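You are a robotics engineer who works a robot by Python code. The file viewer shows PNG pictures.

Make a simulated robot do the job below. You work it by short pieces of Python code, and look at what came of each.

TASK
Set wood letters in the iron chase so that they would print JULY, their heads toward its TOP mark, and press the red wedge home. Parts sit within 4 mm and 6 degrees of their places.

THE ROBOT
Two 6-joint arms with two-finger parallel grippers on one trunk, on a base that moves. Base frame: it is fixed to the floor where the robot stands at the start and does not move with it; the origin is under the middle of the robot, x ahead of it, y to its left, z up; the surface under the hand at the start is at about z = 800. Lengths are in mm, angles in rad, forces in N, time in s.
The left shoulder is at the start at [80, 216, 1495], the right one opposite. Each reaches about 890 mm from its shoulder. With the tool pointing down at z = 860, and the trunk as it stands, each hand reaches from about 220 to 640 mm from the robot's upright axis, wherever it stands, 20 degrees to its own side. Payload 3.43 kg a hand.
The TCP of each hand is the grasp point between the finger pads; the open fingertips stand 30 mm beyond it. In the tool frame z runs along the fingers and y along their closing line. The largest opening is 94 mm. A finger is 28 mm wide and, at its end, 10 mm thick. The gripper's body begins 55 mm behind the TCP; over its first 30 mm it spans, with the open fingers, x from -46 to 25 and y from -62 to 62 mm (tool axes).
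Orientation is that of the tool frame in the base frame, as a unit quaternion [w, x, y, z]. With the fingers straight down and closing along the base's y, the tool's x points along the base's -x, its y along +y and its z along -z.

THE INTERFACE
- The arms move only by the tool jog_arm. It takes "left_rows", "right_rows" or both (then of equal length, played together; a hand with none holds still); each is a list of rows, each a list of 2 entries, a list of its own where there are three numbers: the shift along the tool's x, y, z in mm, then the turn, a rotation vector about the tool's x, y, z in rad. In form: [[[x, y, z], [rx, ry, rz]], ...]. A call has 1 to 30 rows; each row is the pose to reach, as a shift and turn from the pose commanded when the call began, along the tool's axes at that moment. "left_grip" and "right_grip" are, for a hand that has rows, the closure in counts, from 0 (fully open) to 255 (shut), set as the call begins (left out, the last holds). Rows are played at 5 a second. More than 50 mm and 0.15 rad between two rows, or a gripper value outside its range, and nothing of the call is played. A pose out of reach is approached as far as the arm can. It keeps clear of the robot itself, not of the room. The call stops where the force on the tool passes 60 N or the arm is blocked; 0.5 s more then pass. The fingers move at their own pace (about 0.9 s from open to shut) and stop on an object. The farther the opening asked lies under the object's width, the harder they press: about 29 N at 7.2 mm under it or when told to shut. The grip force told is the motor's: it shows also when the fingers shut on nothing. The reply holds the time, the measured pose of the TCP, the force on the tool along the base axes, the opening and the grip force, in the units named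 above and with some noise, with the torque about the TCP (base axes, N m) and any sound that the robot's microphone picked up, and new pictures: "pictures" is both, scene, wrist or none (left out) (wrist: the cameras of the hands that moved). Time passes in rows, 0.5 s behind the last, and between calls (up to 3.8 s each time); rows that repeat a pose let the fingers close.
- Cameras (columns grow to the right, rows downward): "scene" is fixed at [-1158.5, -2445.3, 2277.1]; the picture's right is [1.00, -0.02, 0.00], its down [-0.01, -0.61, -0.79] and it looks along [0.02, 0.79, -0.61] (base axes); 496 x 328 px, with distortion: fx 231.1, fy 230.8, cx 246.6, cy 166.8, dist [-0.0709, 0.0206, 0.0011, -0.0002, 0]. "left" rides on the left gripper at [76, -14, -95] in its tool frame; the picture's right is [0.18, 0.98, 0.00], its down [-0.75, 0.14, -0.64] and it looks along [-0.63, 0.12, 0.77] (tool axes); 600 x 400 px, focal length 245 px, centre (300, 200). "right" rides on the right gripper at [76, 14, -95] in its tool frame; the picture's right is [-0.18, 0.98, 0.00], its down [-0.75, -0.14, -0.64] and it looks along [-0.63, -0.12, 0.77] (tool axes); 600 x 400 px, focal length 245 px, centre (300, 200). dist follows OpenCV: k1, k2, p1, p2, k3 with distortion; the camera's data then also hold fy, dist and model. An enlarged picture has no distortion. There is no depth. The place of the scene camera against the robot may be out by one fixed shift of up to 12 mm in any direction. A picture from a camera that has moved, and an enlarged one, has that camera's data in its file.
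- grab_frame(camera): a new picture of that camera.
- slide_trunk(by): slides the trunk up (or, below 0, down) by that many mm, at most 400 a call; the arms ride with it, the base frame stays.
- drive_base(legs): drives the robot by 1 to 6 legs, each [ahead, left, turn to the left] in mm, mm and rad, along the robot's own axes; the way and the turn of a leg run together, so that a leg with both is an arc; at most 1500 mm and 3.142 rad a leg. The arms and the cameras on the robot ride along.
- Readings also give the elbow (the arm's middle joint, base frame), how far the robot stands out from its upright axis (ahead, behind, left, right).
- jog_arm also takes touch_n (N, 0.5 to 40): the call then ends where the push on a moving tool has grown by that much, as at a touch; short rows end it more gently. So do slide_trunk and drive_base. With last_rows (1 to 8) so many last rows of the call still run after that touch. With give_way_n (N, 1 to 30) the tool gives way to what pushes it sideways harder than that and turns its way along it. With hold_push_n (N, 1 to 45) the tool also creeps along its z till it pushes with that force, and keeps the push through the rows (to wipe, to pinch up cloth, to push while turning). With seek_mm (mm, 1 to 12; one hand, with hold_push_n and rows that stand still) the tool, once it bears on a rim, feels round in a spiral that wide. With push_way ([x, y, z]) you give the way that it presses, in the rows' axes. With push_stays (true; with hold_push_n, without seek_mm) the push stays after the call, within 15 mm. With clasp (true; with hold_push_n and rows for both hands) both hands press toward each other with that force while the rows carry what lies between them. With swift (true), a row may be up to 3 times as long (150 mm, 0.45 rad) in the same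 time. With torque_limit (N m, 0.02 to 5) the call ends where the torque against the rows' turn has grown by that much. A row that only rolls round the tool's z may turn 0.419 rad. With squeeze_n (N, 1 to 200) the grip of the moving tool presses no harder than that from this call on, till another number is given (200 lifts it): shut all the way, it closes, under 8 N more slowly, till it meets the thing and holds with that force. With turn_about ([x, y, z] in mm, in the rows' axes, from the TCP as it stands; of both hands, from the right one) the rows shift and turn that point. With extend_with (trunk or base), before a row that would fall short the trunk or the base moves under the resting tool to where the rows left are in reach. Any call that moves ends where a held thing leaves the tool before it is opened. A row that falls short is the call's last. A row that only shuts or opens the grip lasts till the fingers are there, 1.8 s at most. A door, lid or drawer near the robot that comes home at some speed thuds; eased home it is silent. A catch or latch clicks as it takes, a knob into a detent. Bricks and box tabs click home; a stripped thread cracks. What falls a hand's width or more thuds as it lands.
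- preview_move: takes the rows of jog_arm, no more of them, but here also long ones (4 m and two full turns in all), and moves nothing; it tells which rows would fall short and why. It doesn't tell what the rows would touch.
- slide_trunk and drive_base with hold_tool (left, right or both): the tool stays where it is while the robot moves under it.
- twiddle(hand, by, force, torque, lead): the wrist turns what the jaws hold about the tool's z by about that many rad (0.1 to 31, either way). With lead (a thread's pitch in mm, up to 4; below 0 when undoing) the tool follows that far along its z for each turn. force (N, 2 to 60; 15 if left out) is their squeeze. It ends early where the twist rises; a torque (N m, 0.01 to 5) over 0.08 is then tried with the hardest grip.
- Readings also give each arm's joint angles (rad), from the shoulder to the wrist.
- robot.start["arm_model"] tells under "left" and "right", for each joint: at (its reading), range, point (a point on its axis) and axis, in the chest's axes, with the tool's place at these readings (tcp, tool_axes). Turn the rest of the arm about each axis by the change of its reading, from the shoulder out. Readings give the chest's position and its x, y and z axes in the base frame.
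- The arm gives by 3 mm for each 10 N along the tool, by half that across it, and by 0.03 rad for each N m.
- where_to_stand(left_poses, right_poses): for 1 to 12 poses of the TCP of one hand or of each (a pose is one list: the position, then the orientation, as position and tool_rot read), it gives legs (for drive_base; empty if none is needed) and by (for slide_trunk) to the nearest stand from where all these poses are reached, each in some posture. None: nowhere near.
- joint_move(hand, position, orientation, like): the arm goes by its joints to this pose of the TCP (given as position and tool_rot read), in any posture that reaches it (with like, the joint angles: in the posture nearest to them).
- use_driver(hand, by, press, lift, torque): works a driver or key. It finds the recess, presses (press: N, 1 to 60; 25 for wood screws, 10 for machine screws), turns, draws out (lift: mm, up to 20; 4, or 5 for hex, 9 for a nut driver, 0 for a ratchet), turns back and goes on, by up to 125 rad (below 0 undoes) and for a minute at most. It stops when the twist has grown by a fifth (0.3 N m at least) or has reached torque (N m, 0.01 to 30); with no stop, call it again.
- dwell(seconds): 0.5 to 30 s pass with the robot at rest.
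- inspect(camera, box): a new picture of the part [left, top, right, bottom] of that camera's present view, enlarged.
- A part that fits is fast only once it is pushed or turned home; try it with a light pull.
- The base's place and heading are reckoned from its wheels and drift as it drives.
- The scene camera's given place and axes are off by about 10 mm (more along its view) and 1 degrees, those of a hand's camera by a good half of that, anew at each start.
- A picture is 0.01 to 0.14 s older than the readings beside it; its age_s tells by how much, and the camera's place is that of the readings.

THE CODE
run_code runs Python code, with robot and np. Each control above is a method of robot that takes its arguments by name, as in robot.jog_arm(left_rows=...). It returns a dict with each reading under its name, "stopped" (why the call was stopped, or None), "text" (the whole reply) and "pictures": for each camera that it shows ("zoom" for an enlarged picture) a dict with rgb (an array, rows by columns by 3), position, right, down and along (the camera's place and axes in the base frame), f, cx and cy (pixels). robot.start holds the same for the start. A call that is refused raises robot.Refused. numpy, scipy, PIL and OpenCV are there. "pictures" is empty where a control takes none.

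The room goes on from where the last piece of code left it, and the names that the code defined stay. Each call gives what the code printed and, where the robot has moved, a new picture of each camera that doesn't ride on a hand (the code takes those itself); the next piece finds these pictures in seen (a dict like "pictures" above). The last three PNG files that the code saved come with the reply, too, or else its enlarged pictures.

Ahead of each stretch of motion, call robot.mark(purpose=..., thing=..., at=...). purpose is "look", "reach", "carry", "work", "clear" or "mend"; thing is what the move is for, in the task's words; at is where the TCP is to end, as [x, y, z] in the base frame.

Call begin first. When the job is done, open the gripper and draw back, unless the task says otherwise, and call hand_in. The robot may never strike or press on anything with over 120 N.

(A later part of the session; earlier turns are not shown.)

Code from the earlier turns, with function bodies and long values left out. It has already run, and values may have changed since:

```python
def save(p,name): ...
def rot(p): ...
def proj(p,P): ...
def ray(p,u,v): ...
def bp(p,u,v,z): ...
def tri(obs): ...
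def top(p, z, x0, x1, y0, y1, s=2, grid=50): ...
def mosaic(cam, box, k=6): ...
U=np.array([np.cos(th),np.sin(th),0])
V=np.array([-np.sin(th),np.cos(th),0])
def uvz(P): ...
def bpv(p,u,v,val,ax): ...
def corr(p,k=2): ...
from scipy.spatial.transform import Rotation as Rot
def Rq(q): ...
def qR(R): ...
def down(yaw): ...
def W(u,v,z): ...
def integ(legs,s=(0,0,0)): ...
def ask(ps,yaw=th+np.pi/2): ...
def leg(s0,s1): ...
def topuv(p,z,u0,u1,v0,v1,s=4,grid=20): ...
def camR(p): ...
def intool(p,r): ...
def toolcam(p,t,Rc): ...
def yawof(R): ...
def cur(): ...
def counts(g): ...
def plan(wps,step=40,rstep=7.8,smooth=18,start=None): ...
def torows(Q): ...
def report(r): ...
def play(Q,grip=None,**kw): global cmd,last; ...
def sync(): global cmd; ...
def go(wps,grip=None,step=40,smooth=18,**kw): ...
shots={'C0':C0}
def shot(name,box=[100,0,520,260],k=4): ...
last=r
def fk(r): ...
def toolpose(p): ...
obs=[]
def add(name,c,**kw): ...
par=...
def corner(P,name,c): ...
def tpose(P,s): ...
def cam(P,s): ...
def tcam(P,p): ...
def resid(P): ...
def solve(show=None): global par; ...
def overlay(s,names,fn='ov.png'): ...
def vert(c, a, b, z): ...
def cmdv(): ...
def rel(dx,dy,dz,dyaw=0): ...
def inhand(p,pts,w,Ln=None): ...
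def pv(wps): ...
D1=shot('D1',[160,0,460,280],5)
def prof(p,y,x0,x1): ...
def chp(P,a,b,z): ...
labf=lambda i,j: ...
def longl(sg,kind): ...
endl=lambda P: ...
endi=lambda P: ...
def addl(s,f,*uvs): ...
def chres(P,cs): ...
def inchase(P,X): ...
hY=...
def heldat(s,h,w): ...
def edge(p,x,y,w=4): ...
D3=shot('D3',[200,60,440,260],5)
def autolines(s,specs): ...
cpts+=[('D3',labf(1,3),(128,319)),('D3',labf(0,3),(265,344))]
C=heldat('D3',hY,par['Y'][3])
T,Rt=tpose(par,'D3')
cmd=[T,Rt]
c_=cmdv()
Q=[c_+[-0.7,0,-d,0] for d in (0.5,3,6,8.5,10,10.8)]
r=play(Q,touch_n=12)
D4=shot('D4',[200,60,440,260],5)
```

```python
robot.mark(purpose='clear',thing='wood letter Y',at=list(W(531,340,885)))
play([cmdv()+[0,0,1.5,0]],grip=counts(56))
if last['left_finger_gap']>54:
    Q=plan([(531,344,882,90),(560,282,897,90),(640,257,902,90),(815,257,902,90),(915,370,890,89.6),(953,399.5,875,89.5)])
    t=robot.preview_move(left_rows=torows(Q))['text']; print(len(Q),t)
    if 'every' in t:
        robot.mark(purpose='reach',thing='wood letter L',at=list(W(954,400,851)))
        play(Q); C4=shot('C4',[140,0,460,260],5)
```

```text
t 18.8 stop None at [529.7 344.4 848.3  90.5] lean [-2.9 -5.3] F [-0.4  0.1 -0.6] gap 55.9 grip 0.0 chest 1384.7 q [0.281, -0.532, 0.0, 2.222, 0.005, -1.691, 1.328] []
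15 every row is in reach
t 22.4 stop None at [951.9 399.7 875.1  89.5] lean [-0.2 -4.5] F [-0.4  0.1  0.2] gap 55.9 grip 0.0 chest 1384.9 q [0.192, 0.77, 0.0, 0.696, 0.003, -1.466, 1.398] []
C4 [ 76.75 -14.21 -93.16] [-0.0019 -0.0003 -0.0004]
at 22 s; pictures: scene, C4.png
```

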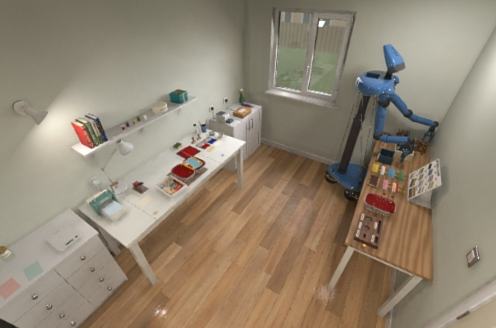

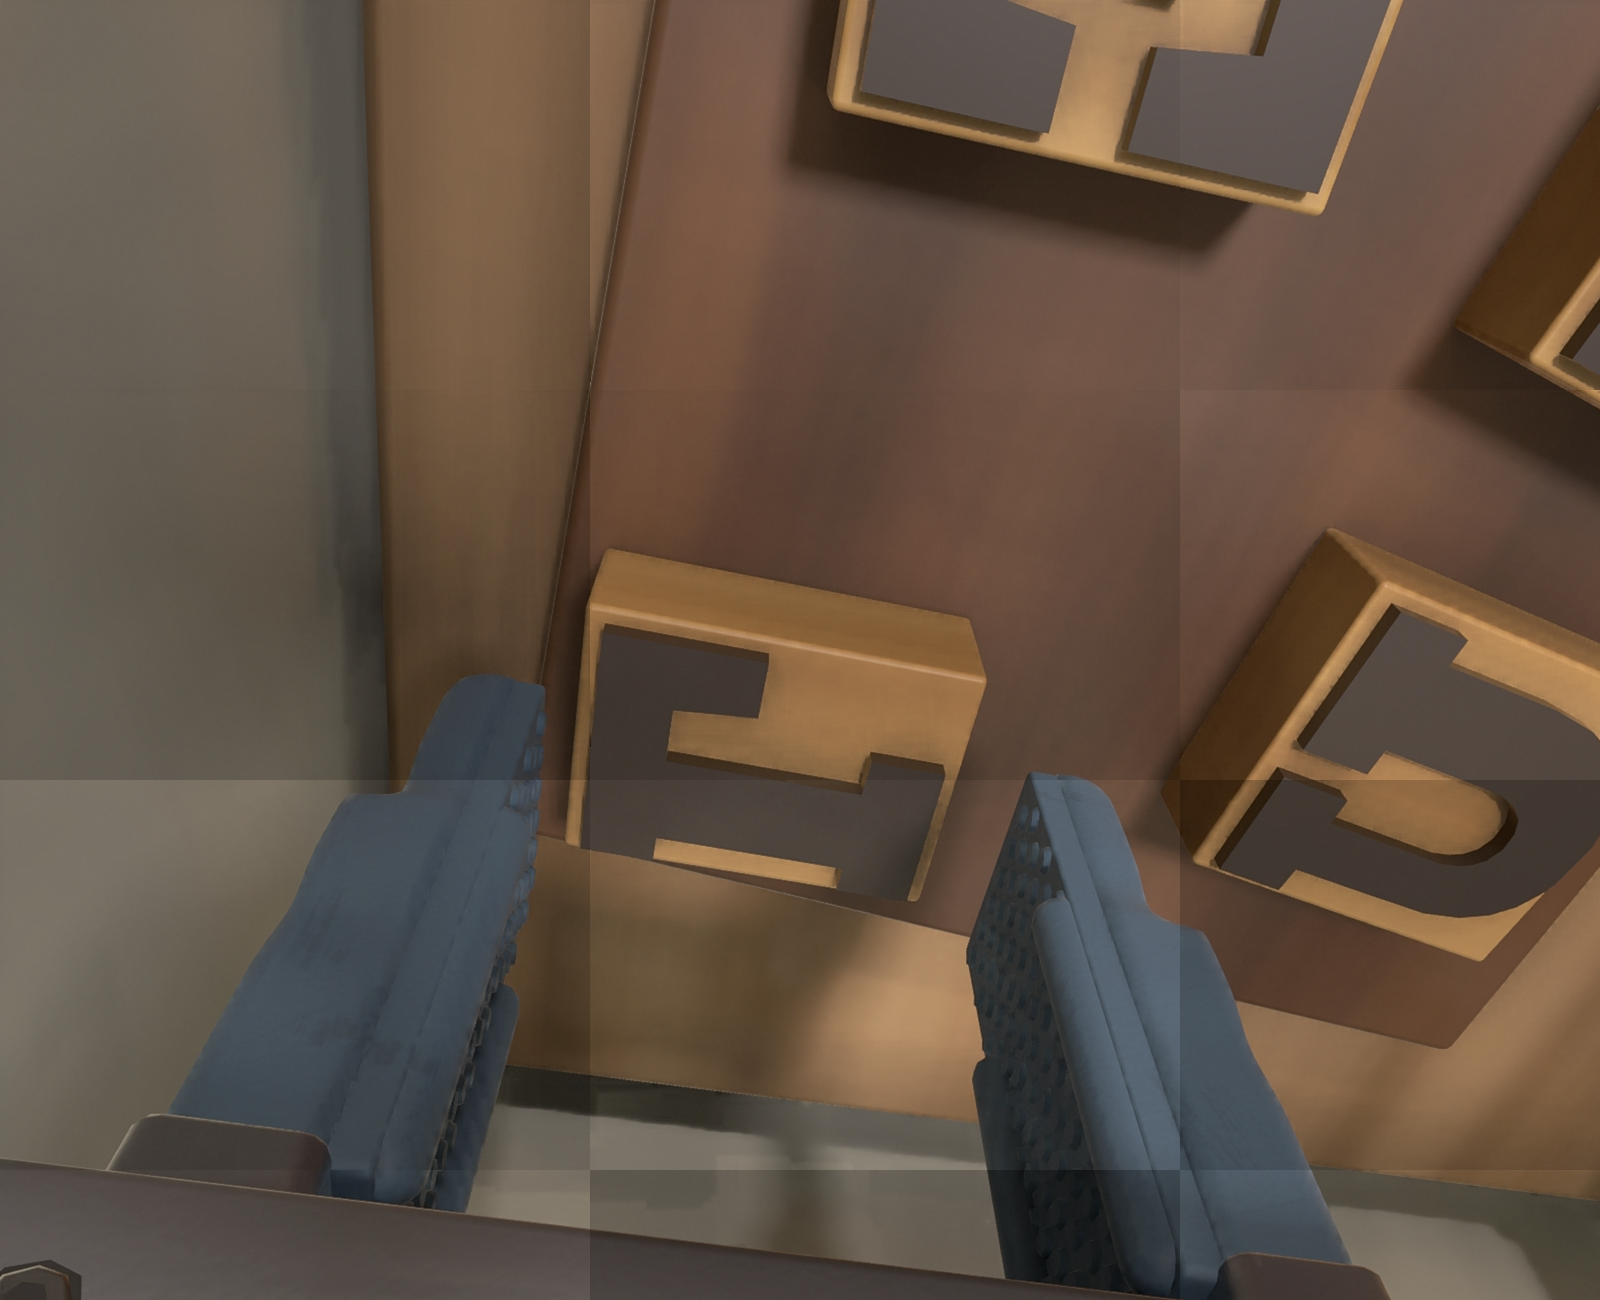

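```python
for n,c,uv in [('L',(1,1,'t'),(987,680)),('L',(-1,1,'t'),(588,603)),('L',(1,-1,'t'),(918,903)),('L',(-1,-1,'t'),(564,842)),('L',(1,1,'b'),(969,618)),('L',(-1,1,'b'),(607,547)),
 ('U',(1,-1,'t'),(1386,583)),('U',(1,1,'t'),(1192,860)),('U',(-1,1,'t'),(1480,963)),('U',(1,-1,'b'),(1329,527)),('N',(1,1,'t'),(1529,357))]: add(n,c,C4=uv)
par['pC4']=np.zeros(6); solve(['dt','dr','L','U','J','Y','len','t','b','pC4','ch','zb','zt','li','wi'])
def letter_in_tool(s,n):
    T,Rt=tpose(par,s); d=Rt.inv().apply(W(par[n][0],par[n][1],par['t'][0])-T); da=(par[n][2]-90-yawof(Rt)+90)%180-90; print('tcp',uvz(T),n,d.round(2),'dyaw',round(da,2)); return d,da
d,da=letter_in_tool('C4','L')
def fixlean(lu,lv):
    # tell the bookkeeping that the commanded tool z leans by lu, lv (mrad)
    cmd[1]=Rot.from_rotvec((lv*U-lu*V)/1000)*cmd[1]
tgt=rel(d[0],d[1],d[2]-23.6,da); fixlean(0,-4); print(uvz(cmd[1].apply([0,0,1000])),tgt)
if abs(d[0])<5 and abs(d[1])<5:
    r=play([tgt+[0,0,z,0] for z in (18,12,6,2,0)],touch_n=8)
    if r['stopped'] is None: play([cmdv()],grip=255)
    G2=shot('G2',[200,80,440,260],5); print(uvz(toolpose(G2)[0]))
```

```text
rms 15.076097514137379 143.76160294857846
dt [ 2.26  1.84 -5.81] [0.48 0.28 0.68]
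dr [-3.5   9.36 -7.57] [1.25 1.49 2.03]
Y [864.09 246.97 -99.58  46.91] [0.42 0.28 0.15 0.18]
U [884.67 406.57 -13.65  41.9 ] [0.41 0.52 0.25 0.41]
J [928.96 243.42  57.59  30.54] [0.49 0.33 0.21 0.2 ]
L [953.13 399.64 179.41  34.6 ] [0.47 0.54 0.2  0.2 ]
len [50.54] [0.14]
t [828.62] [0.8]
b [809.47] [0.83]
ch [5.3118e+02 3.0724e+02 2.5000e-01] [0.31 0.57 0.13]
wi [52.2] [0.28]
li [173.18] [0.81]
zt [817.14] [1.]
zb [806.87] [1.11]
pC4 [ 0.8   0.07  0.41  0.39  0.35 -2.01] [0.51 0.38 0.39 1.02 1.01 1.5 ]
tcp [952.4 400.  875. ] L [ 0.2  -0.78 46.4 ] dyaw 0.12
[   -0.    -4. -1000.] [953.78038573 399.28960276 852.19632517  89.61589837]
t 23.9 stop None at [953.5 397.3 851.7  89.5] lean [-0.2 -4.5] F [ 0.1 -0.3 -0.1] gap 55.9 grip 0.1 chest 1384.9 q [0.19, 0.833, 0.0, 0.499, 0.003, -1.332, 1.4] []
t 24.9 stop None at [954.  397.3 851.9  89.5] lean [-2.9 -5.3] F [ 0.  -0.6  0.3] gap 49.7 grip 29.1 chest 1384.8 q [0.188, 0.84, 0.0, 0.485, 0.003, -1.326, 1.4] ['left_mean force: [-0.08, -0.03, -0.03]', 'right_mean force: [0.12, 0.15, -0.46]']
G2 [ 74.58 -13.56 -93.75] [-0.0011 -0.0007 -0.0009]
[953.3 399.1 851.9]
at 25 s; pictures: scene, G2.png
```

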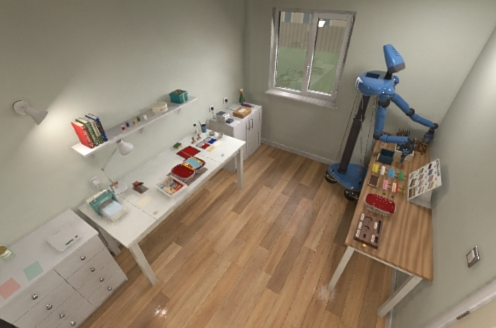

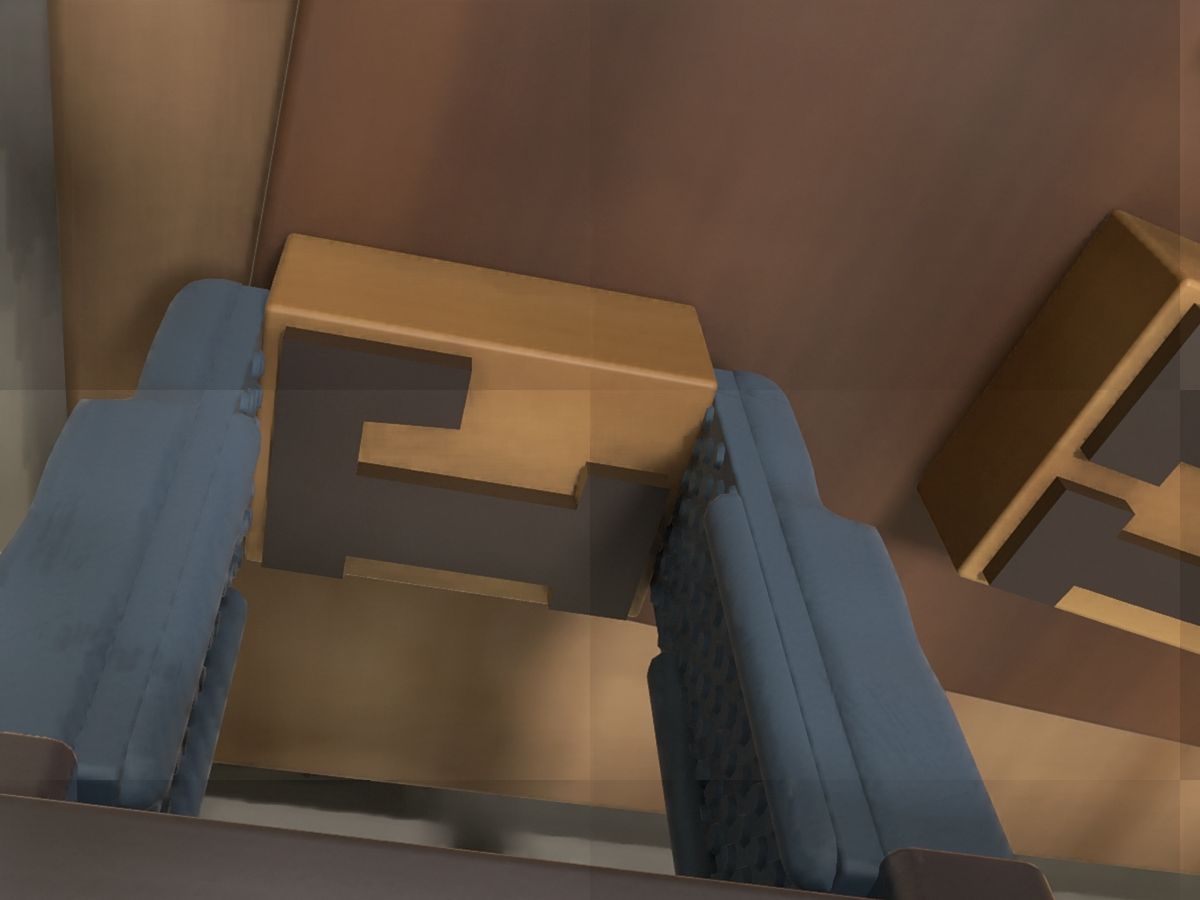

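```python
c=cam(par,'C4')
for n,k,s,uv in obs:
    e=proj(cam(par,s),corner(par,n,k))-uv
    if s=='C4' or np.abs(e).max()>6: print(n,k,s,uv,e.round(1))
overlay('C4',['U','L','N'])
Lx=robot.grab_frame(camera='left')['pictures']['left']; save(Lx,'l.png')
```

```text
Y (1, -1, 't') C0 (331, 641) [6.  0.7]
U (1, 1, 't') C0 (974, 1048) [-9.  -1.7]
U (1, 1, 't') C2 (1372, 709) [-10.1  -2.3]
L (1, 1, 't') C4 (987, 680) [ 1.5 -4.6]
L (-1, 1, 't') C4 (588, 603) [ 0.4 -0.9]
L (1, -1, 't') C4 (918, 903) [ 2.  -5.8]
L (-1, -1, 't') C4 (564, 842) [ 3.8 -0.7]
L (1, 1, 'b') C4 (969, 618) [ 2.2 -1.7]
L (-1, 1, 'b') C4 (607, 547) [-0.3  0.3]
U (1, -1, 't') C4 (1386, 583) [-215.6  105.9]
U (1, 1, 't') C4 (1192, 860) [-186.7   71.6]
U (-1, 1, 't') C4 (1480, 963) [-197.3   72.7]
U (1, -1, 'b') C4 (1329, 527) [-191.5  102.1]
N (1, 1, 't') C4 (1529, 357) [ 5.9 -3.1]
at 25 s; pictures: ov.png, l.png
```

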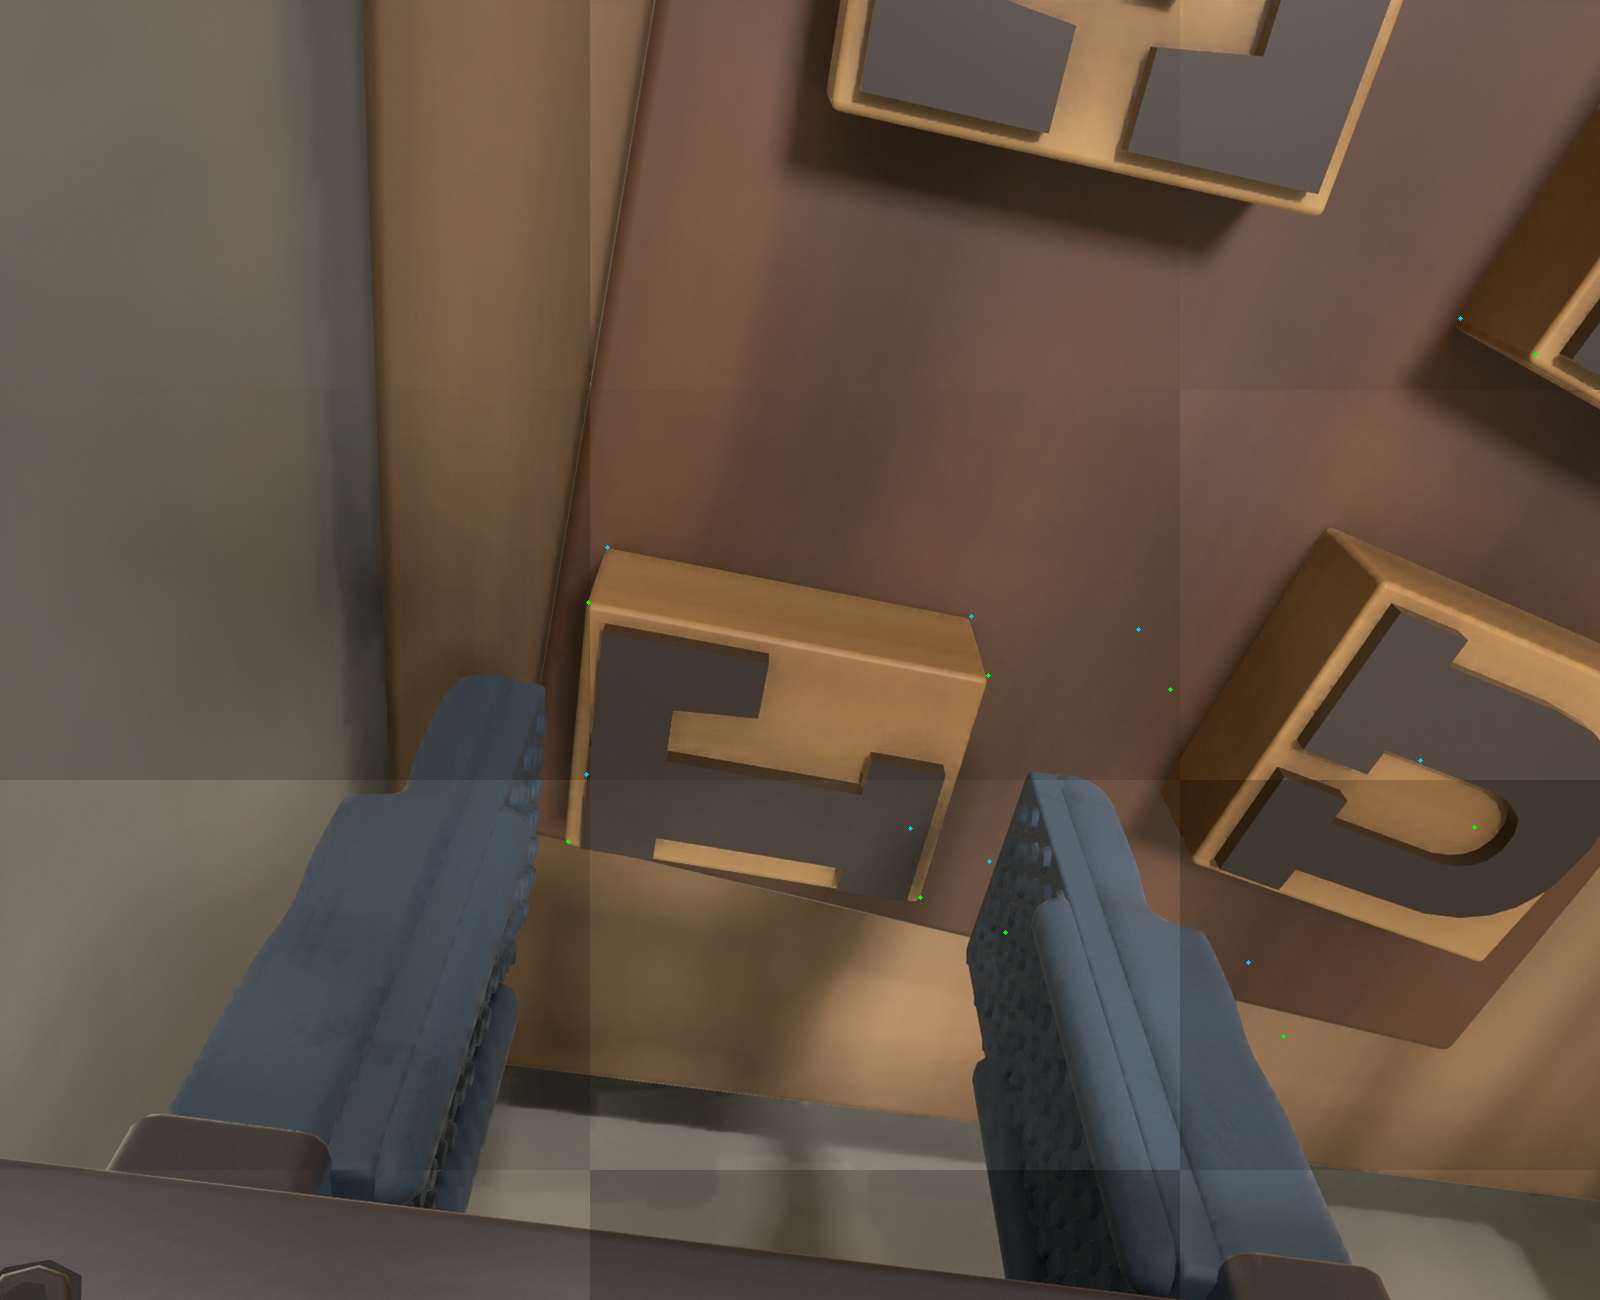

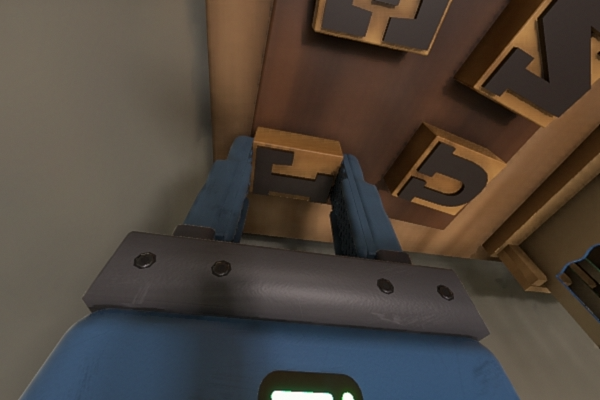

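```python
obs[:]=[(('U2' if (n=='U' and s=='C4') else n),k,s,uv) for n,k,s,uv in obs]; par['U2']=[863,396,-13,43.5]
solve(['dt','dr','L','U','U2','J','Y','len','t','b','pC4','ch','zb','zt','li','wi'])
hL=inhand(G2,{(1,-1,'t'):(267,303),(1,1,'t'):(718,385),(-1,1,'t'):(637,620),(-1,-1,'t'):(245,559),(1,-1,'b'):(291,233),(1,1,'b'):(695,306)},par['L'][3])
hY=inhand(D1,{(1,-1,'t'):(473,621),(1,1,'t'):(942,709),(-1,1,'t'):(830,1029),(-1,-1,'t'):(443,971),(1,-1,'b'):(498,555),(1,1,'b'):(915,635)},par['Y'][3])
Q=plan([(951,398,886,89),(820,258,902,22),(640,245,902,-42),(560,270,893,-74),(531,296,877,-89.8)],rstep=8.2)
t=robot.preview_move(left_rows=torows(Q))['text']; print(len(Q),t,Q[:4].round())
if 'every' in t:
    robot.mark(purpose='carry',thing='wood letter L',at=list(W(531,330,851)))
    play(Q); D5=shot('D5',[160,0,460,280],5)
```

```text
rms 0.9633480699814995 9.873303759423518
dt [ 1.65  1.87 -5.71] [0.47 0.27 0.66]
dr [-4.08 12.5  -6.96] [1.14 1.39 1.96]
Y [864.09 247.31 -99.66  46.85] [0.39 0.26 0.15 0.16]
U [885.38 408.04 -13.62  43.34] [0.36 0.42 0.21 0.29]
J [928.82 243.68  57.52  30.45] [0.43 0.32 0.2  0.2 ]
L [952.87 399.47 179.26  34.53] [0.37 0.45 0.18 0.18]
len [50.49] [0.12]
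t [828.34] [0.74]
b [809.03] [0.77]
ch [5.3109e+02 3.0720e+02 2.1000e-01] [0.31 0.56 0.13]
wi [52.18] [0.28]
li [173.02] [0.81]
zt [817.01] [0.99]
zb [806.77] [1.1]
pC4 [ 0.21  0.01 -0.03 -0.14 -0.09  0.1 ] [0.37 0.38 0.32 0.99 0.98 0.93]
U2 [862.72 387.59 -10.78  42.39] [0.38 0.39 0.28 0.29]
in hand [-1.47  0.06 22.07] [-0.15 -0.8   0.21] 3.1
in hand [ 1.210e+00 -2.000e-02  2.343e+01] [-0.07  0.28  0.19] 1.4
24 every row is in reach [[952. 398. 872.  89.]
 [938. 384. 888.  82.]
 [922. 367. 890.  74.]
 [907. 351. 891.  66.]]
t 30.2 stop None at [530.7 297.2 876.7 -89.8] lean [-1.8  1. ] F [0.1 0.6 0. ] gap 49.7 grip 28.6 chest 1384.9 q [-0.017, -0.546, 0.0, 2.316, 0.0, -1.772, -1.522] []
D5 [ 76.24 -14.32 -94.3 ] [-0.0023  0.0001  0.0002]
at 30 s; pictures: scene, D5.png
```

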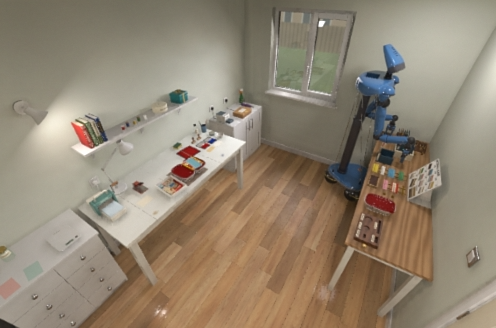

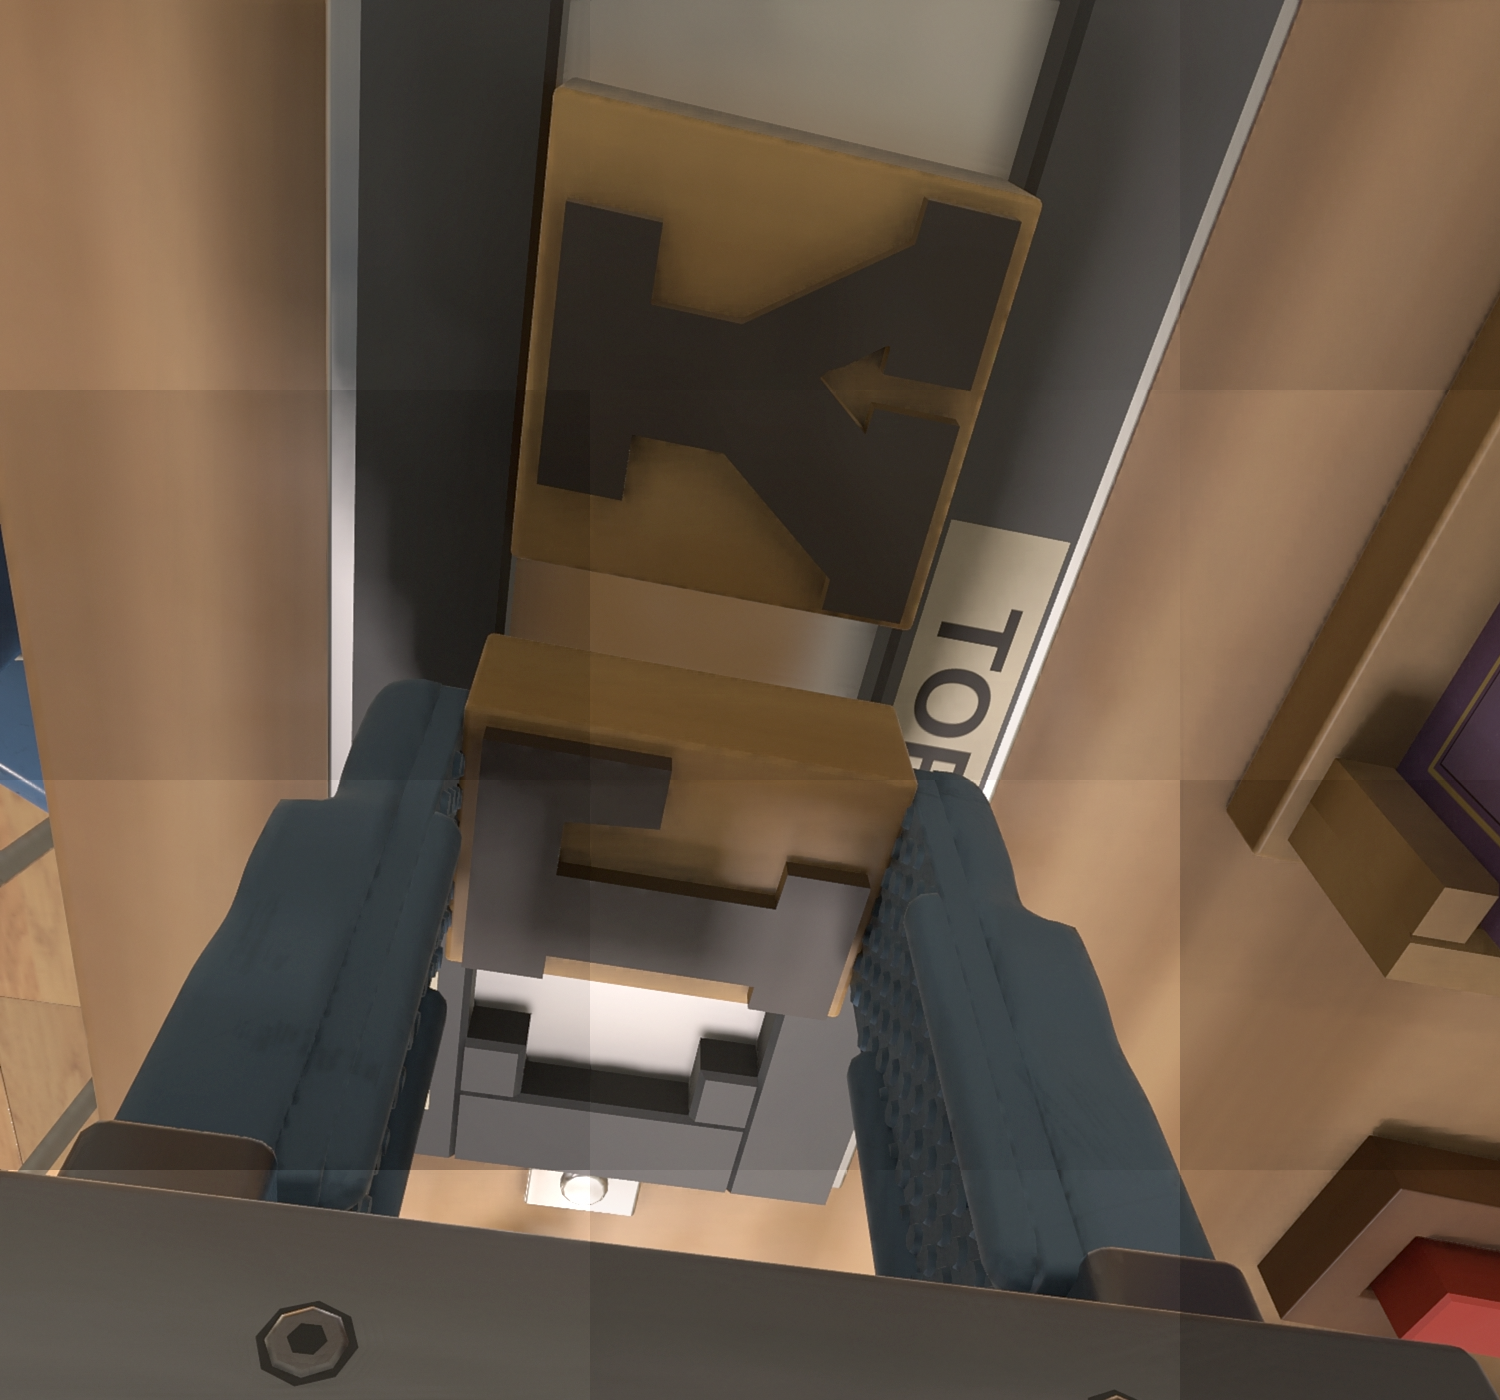

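```python
par['pD5']=np.zeros(6)
cpts+=[('D5',labf(0,3),(951,520)),('D5',labf(1,3),(1070,543)),('D5',lambda P:(P['wo'][0]/2,-P['lo'][0]/2,P['zt'][0]),(824,1204))]
def rails(s,specs):
    for f,pts in specs:
        e=[edge(shots[s],*q) for q in pts]; print(np.round(e,1).tolist(),end=' '); addl(s,f,*e)
    print()
rails('D5',[(longl(1,'top'),[(1092,10),(901,650),(768,1050)]),(longl(-1,'top'),[(550,10),(459,1050)]),(longl(1,'bed'),[(1056,10),(872,650)]),(longl(1,'out'),[(1283,10),(1003,730)]),(longl(-1,'out'),[(360,10),(352,700)])])
endr=lambda P:((-30,-P['lo'][0]/2,P['zt'][0]),(30,-P['lo'][0]/2,P['zt'][0]))
addl('D5',endr,(452,1157),(728,1192))
solve(['dt','dr','ch','wi','li','lo','zt','zb','pD5','t','b'])
hL=inhand(G2,{(1,-1,'t'):(267,303),(1,1,'t'):(718,385),(-1,1,'t'):(637,620),(-1,-1,'t'):(245,559),(1,-1,'b'):(291,233),(1,1,'b'):(695,306)},par['L'][3])
C=heldat('D5',hL,par['L'][3]); m=C.mean(0); c=cam(par,'D5'); H=par['t'][0]-par['b'][0]
print('Y',[inchase(par,bp(c,*q,par['zb'][0]+H)).round(1) for q in [(554,86),(1043,199),(909,630),(511,555)]])
print('slot top',[inchase(par,bp(c,*q,par['zt'][0])).round(1) for q in [(466,1041),(522,1048),(515,1096),(703,1074),(693,1121),(757,1081)]])
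print('slot bed',[inchase(par,bp(c,*q,par['zb'][0])).round(1) for q in [(531,1014),(525,1061),(700,1038),(691,1083)]])
```

```text
[[1092.4, 10.5], [897.1, 650.5], [765.6, 1050.5]] [[549.9, 10.5], [458.2, 1050.5]] [[1057.7, 10.5], [870.8, 650.5]] [[1280.8, 10.5], [1006.0, 730.5]] [[361.0, 10.5], [352.3, 700.5]] 
rms 1.0064494438034683 10.266272267111253
dt [ 2.28  1.91 -6.61] [0.34 0.26 0.5 ]
dr [-3.76 12.16 -5.76] [1.1  1.22 1.83]
t [829.06] [0.65]
b [809.73] [0.68]
ch [5.3130e+02 3.0622e+02 2.0000e-01] [0.24 0.29 0.12]
wi [51.94] [0.24]
li [172.77] [0.79]
lo [209.32] [0.7]
zt [818.54] [0.61]
zb [808.27] [0.75]
pD5 [-0.03  0.4   0.48  0.21 -0.06 -0.79] [0.3  0.4  0.27 0.96 0.96 0.88]
in hand [-0.97 -0.03 21.25] [-0.13 -0.82  0.27] 3.1
tcp [530.6 297.2 877.9] lean [-0.7 -1. ]
[[ 24.59   6.82  28.79]
 [-25.94   7.13  28.71]
 [ 24.38 -27.74  29.32]
 [-26.16 -27.43  29.23]] [ -0.78 -10.3   29.01]
Y [array([-25.2,  60.3,  19.3]), array([25.6, 60.5, 19.3]), array([25.6, 13.4, 19.3]), array([-25.1,  13.4,  19.3])]
slot top [array([-25.6, -75.1,  10.3]), array([-16. , -74.9,  10.3]), array([-16. , -86.7,  10.3]), array([ 16.1, -75.2,  10.3]), array([ 16.6, -87. ,  10.3]), array([ 25.9, -75.1,  10.3])]
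slot bed [array([-15.3, -75.8,   0. ]), array([-15.3, -87.4,   0. ]), array([ 15.7, -75.7,   0. ]), array([ 16.2, -87.2,   0. ])]
at 30 s; pictures: none, as the robot has not moved
```

```python
c_=cmdv(); Q=[c_+[0.6,2,-d,0.3] for d in (5,10,14.5,17.5,20.5,23.5,26)]
r=play(Q,touch_n=12)
if r['stopped'] is None and abs(r['left_wrist_force'][2])<5:
    c_=cmdv(); Q=[c_+[-0.0035*d,d,0,0] for d in (3,7,12,17,22,26,28.5,30,31,31.8)]
    r=play(Q,touch_n=4)
D6=shot('D6',[160,0,460,280],5); print(uvz(toolpose(D6)[0]),r['left_wrist_torque'])
```

```text
t 31.9 stop None at [530.6 295.9 849.7 -89.7] lean [-1.  -1.8] F [ 1.5 -0.1 -0.2] gap 49.7 grip 29.3 chest 1384.9 q [-0.014, -0.55, 0.0, 2.236, 0.0, -1.682, -1.52] []
t 34.0 stop None at [531.7 328.1 850.  -89.7] lean [-2.7 -0.8] F [-1.6 -1.  -1.3] gap 49.7 grip 28.3 chest 1384.9 q [0.176, -0.538, 0.0, 2.227, 0.0, -1.695, -1.712] []
D6 [ 76.39 -14.94 -94.52] [ 0.001  -0.0004 -0.0008]
[531.1 328.2 850.6] [0.02, 0.03, 0.03]
at 34 s; pictures: scene, D6.png
```

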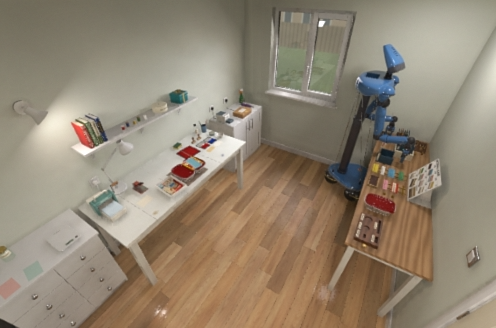

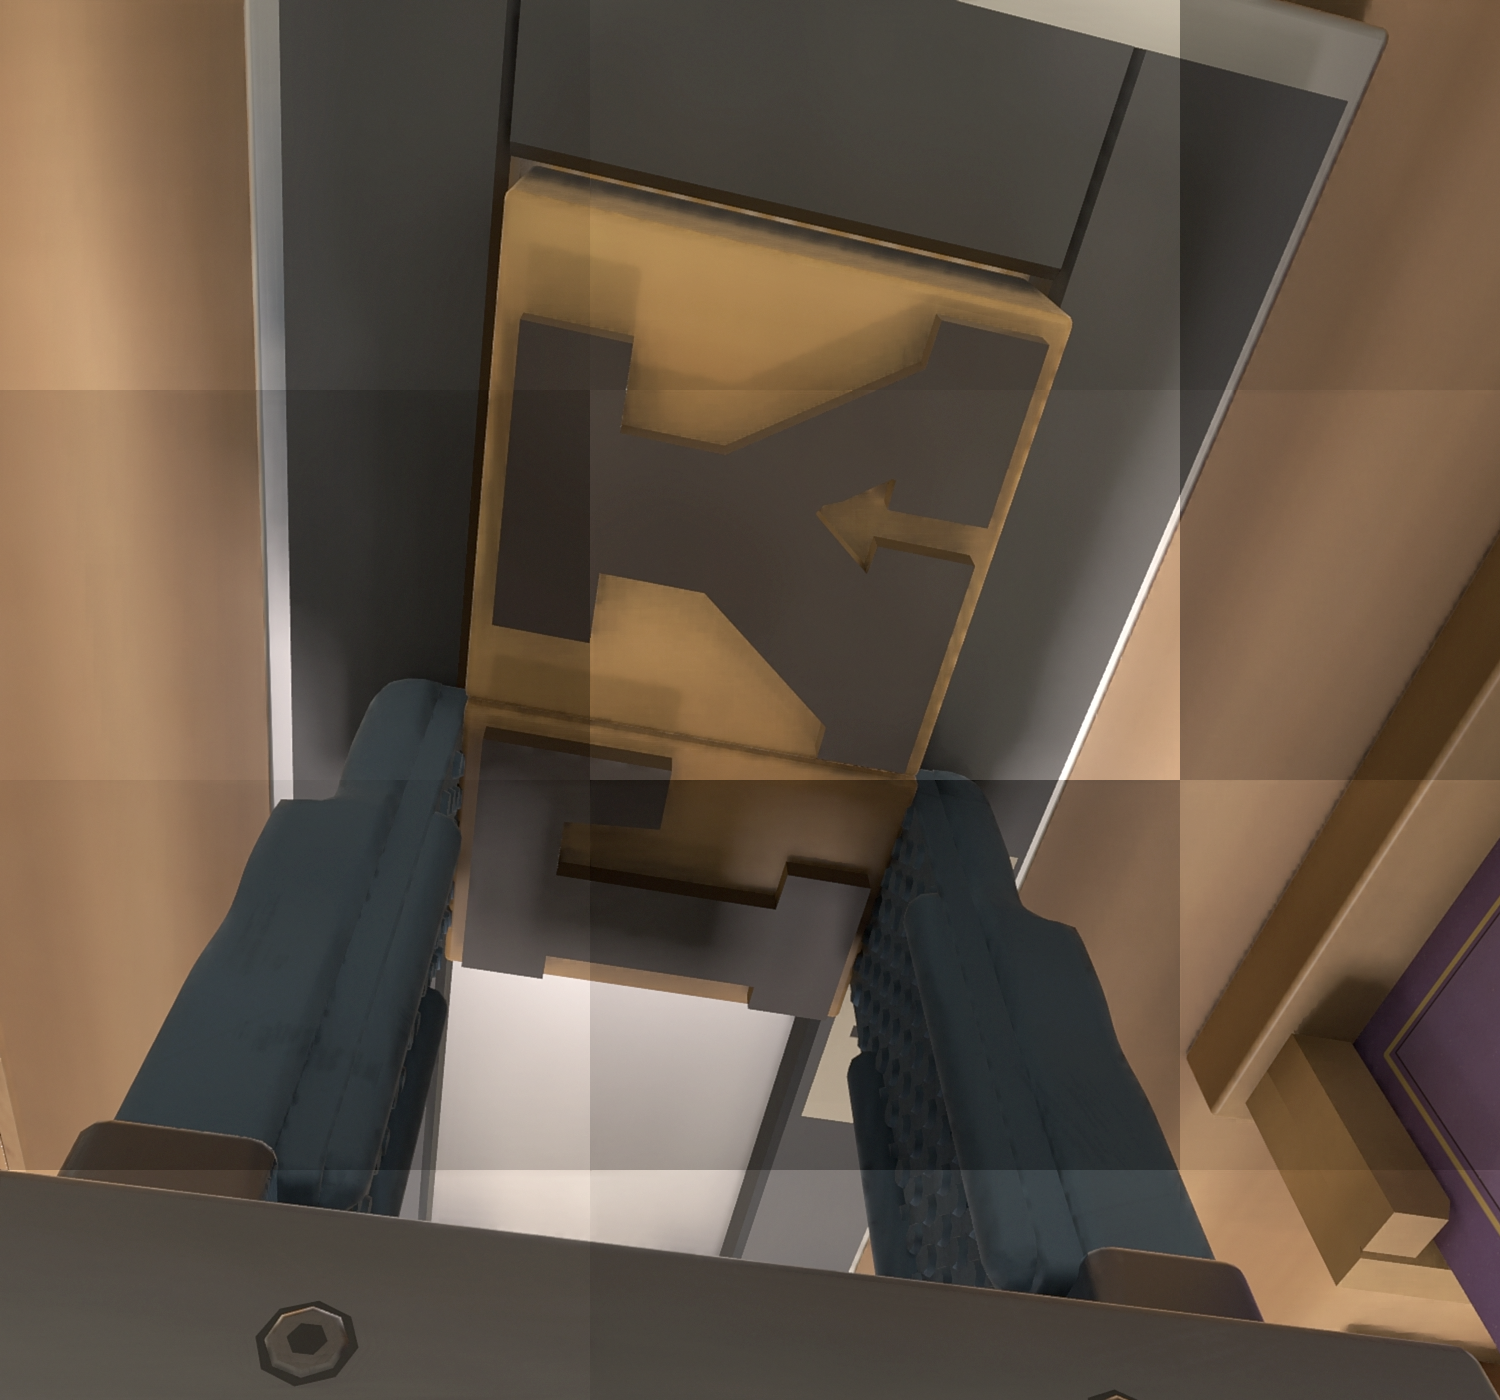

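```python
c=cam(par,'D6')
print('Y',[inchase(par,bp(c,*q,par['zb'][0]+H)).round(1) for q in [(505,190),(1074,318),(915,777),(467,698)]],'end',[inchase(par,bp(c,*q,par['zt'][0])).round(1) for q in [(512,142),(1060,268)]])
robot.mark(purpose='clear',thing='wood letter L',at=list(W(531,328,885)))
play([cmdv()+[0,0,-0.5,0]],grip=counts(58))
if last['left_finger_gap']>54:
    Q=plan([(531,328,882,-90),(560,272,895,-90),(640,243,900,-92),(800,250,900,-96),(850,350,890,-100),(862.5,387,876,-100.8)])
    t=robot.preview_move(left_rows=torows(Q))['text']; print(len(Q),t)
    if 'every' in t:
        robot.mark(purpose='reach',thing='wood letter U',at=list(W(863,387,852)))
        play(Q); C5=shot('C5',[140,0,460,260],5)
```

```text
Y [array([-25.9,  85.2,  19.3]), array([24.9, 85.3, 19.3]), array([24.9, 38.3, 19.3]), array([-25.6,  38.2,  19.3])] end [array([-26.6,  87.7,  10.3]), array([24.8, 87.9, 10.3])]
t 34.8 stop None at [531.9 328.1 849.8 -89.7] lean [-2.7 -0.8] F [0.7 0.6 0.3] gap 57.5 grip 0.1 chest 1384.9 q [0.175, -0.538, 0.0, 2.224, 0.0, -1.689, -1.71] []
14 every row is in reach
t 38.2 stop None at [ 863.3  385.9  874.  -100.5] lean [-2.2 -3.3] F [-1.2 -0.2 -0.4] gap 57.5 grip 0.1 chest 1384.9 q [0.195, 0.422, 0.0, 1.297, 0.003, -1.721, -1.92] []
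C5 [ 76.02 -14.13 -95.06] [-0.0009  0.0009  0.001 ]
at 38 s; pictures: scene, C5.png
```

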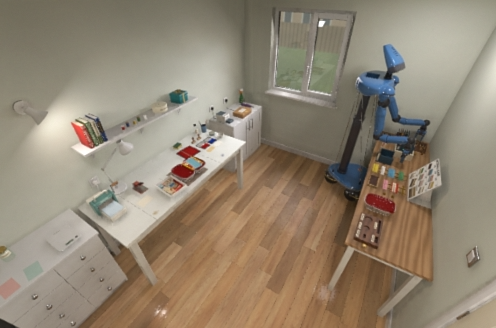

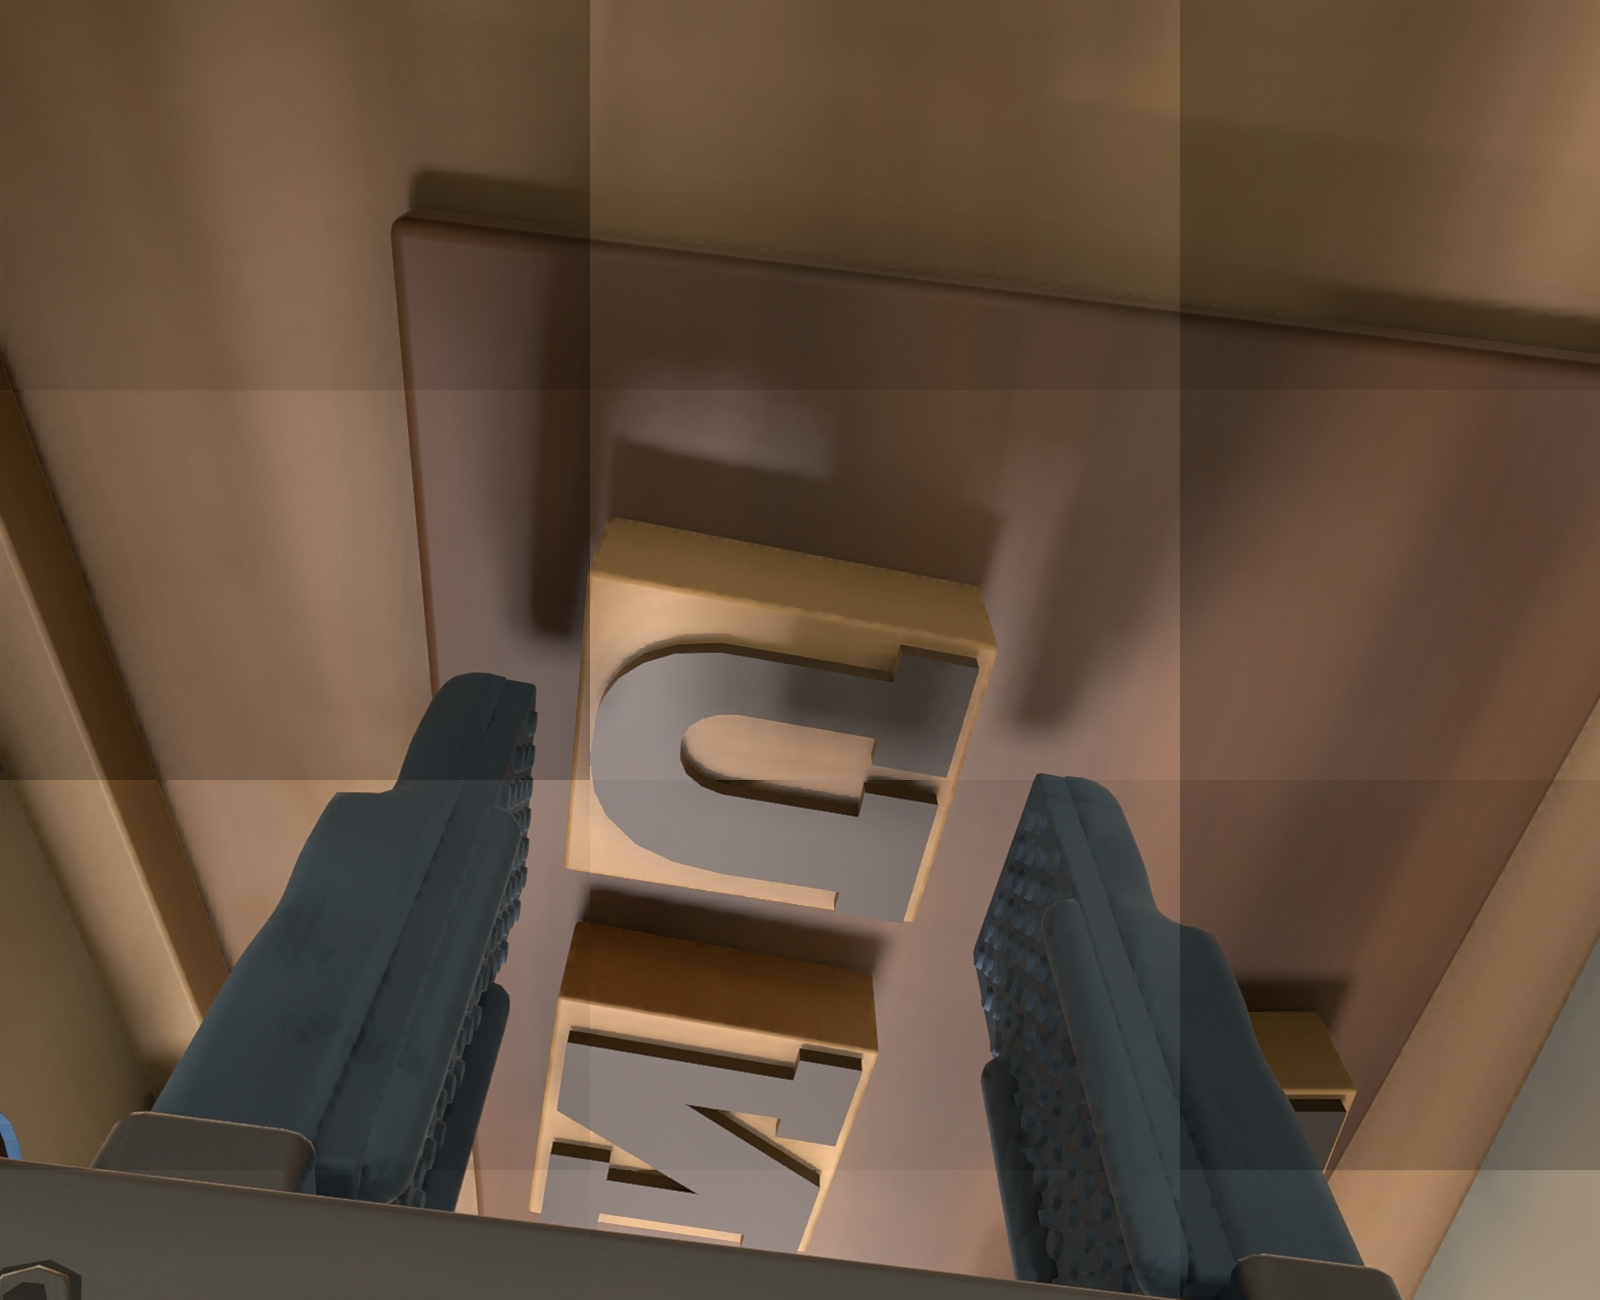

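```python
for n,c,uv in [('U2',(1,1,'t'),(997,648)),('U2',(-1,1,'t'),(591,571)),('U2',(1,-1,'t'),(913,923)),('U2',(-1,-1,'t'),(565,868)),('U2',(1,1,'b'),(979,587)),('U2',(-1,1,'b'),(611,517)),
 ('N',(1,1,'t'),(878,1050)),('N',(-1,1,'t'),(558,997)),('N',(-1,-1,'t'),(529,1211))]: add(n,c,C5=uv)
par['pC5']=np.zeros(6); solve(['dt','dr','U2','J','len','t','b','pC5','ch','zb','zt'])
d,da=letter_in_tool('C5','U2')
tgt=rel(d[0],d[1],d[2]-23.0,da)
if abs(d[0])<5 and abs(d[1])<4:
    r=play([tgt+[0,0,z,0] for z in (17,11,6,2,0)],touch_n=8)
    if r['stopped'] is None:
        play([cmdv()],grip=255)
        G3=shot('G3',[200,80,440,260],5); print(uvz(toolpose(G3)[0]))
        if 48<last['left_finger_gap']<51:
            c_=cmdv(); Q=plan([(c_[0]-1,c_[1]-1,888,c_[3]),(812,250,900,-97),(640,240,900,-92),(565,262,893,-90),(531,283,877,-89.8)])
            t=robot.preview_move(left_rows=torows(Q))['text']; print(len(Q),t)
            if 'every' in t:
                robot.mark(purpose='carry',thing='wood letter U',at=list(W(531,290,851)))
                play(Q); D7=shot('D7',[160,0,460,280],5)
```

```text
rms 1.0000860656991954 10.25441908894452
dt [ 2.43  1.98 -6.82] [0.31 0.24 0.46]
dr [-3.66 12.21 -4.63] [1.02 1.18 1.71]
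J [928.15 243.25  57.39  30.4 ] [0.32 0.28 0.2  0.19]
len [50.39] [0.1]
t [829.99] [0.51]
b [810.67] [0.55]
ch [5.3129e+02 3.0618e+02 1.3000e-01] [0.24 0.29 0.11]
zt [818.57] [0.6]
zb [808.29] [0.74]
U2 [862.61 386.96 -10.71  42.61] [0.27 0.28 0.17 0.19]
pC5 [ 0.1   0.57 -0.57  0.25 -0.25 -0.01] [0.3  0.36 0.35 1.   0.99 0.94]
tcp [863.4 386.1 874.7] U2 [ 0.93 -0.92 44.76] dyaw -0.11
t 39.6 stop None at [ 862.3  387.1  854.1 -101.1] lean [-3.9 -2.2] F [-0.8 -0.3 -0.2] gap 57.5 grip 0.0 chest 1384.9 q [0.197, 0.419, 0.0, 1.237, 0.003, -1.66, -1.932] []
t 41.0 stop None at [ 862.2  386.9  854.4 -101.1] lean [-3.9 -2.2] F [-1.  -0.8  1.9] gap 49.7 grip 28.8 chest 1384.9 q [0.197, 0.421, 0.0, 1.236, 0.003, -1.66, -1.932] ['left_mean force: [-0.03, 0.14, 0.14]', 'right_mean force: [0.03, -0.03, 0.04]']
G3 [ 76.65 -14.19 -93.07] [-0.001   0.0001  0.0007]
[862.4 387.1 853.8]
13 every row is in reach
t 44.1 stop None at [532.3 280.8 875.9 -89.7] lean [-1.1 -6.2] F [ 0.3  1.2 -0.9] gap 49.7 grip 29.0 chest 1384.9 q [-0.099, -0.536, 0.0, 2.309, 0.005, -1.772, -1.436] []
D7 [ 76.36 -14.03 -94.26] [0.0014 0.0003 0.0019]
at 44 s; pictures: scene, G3.png, D7.png
```

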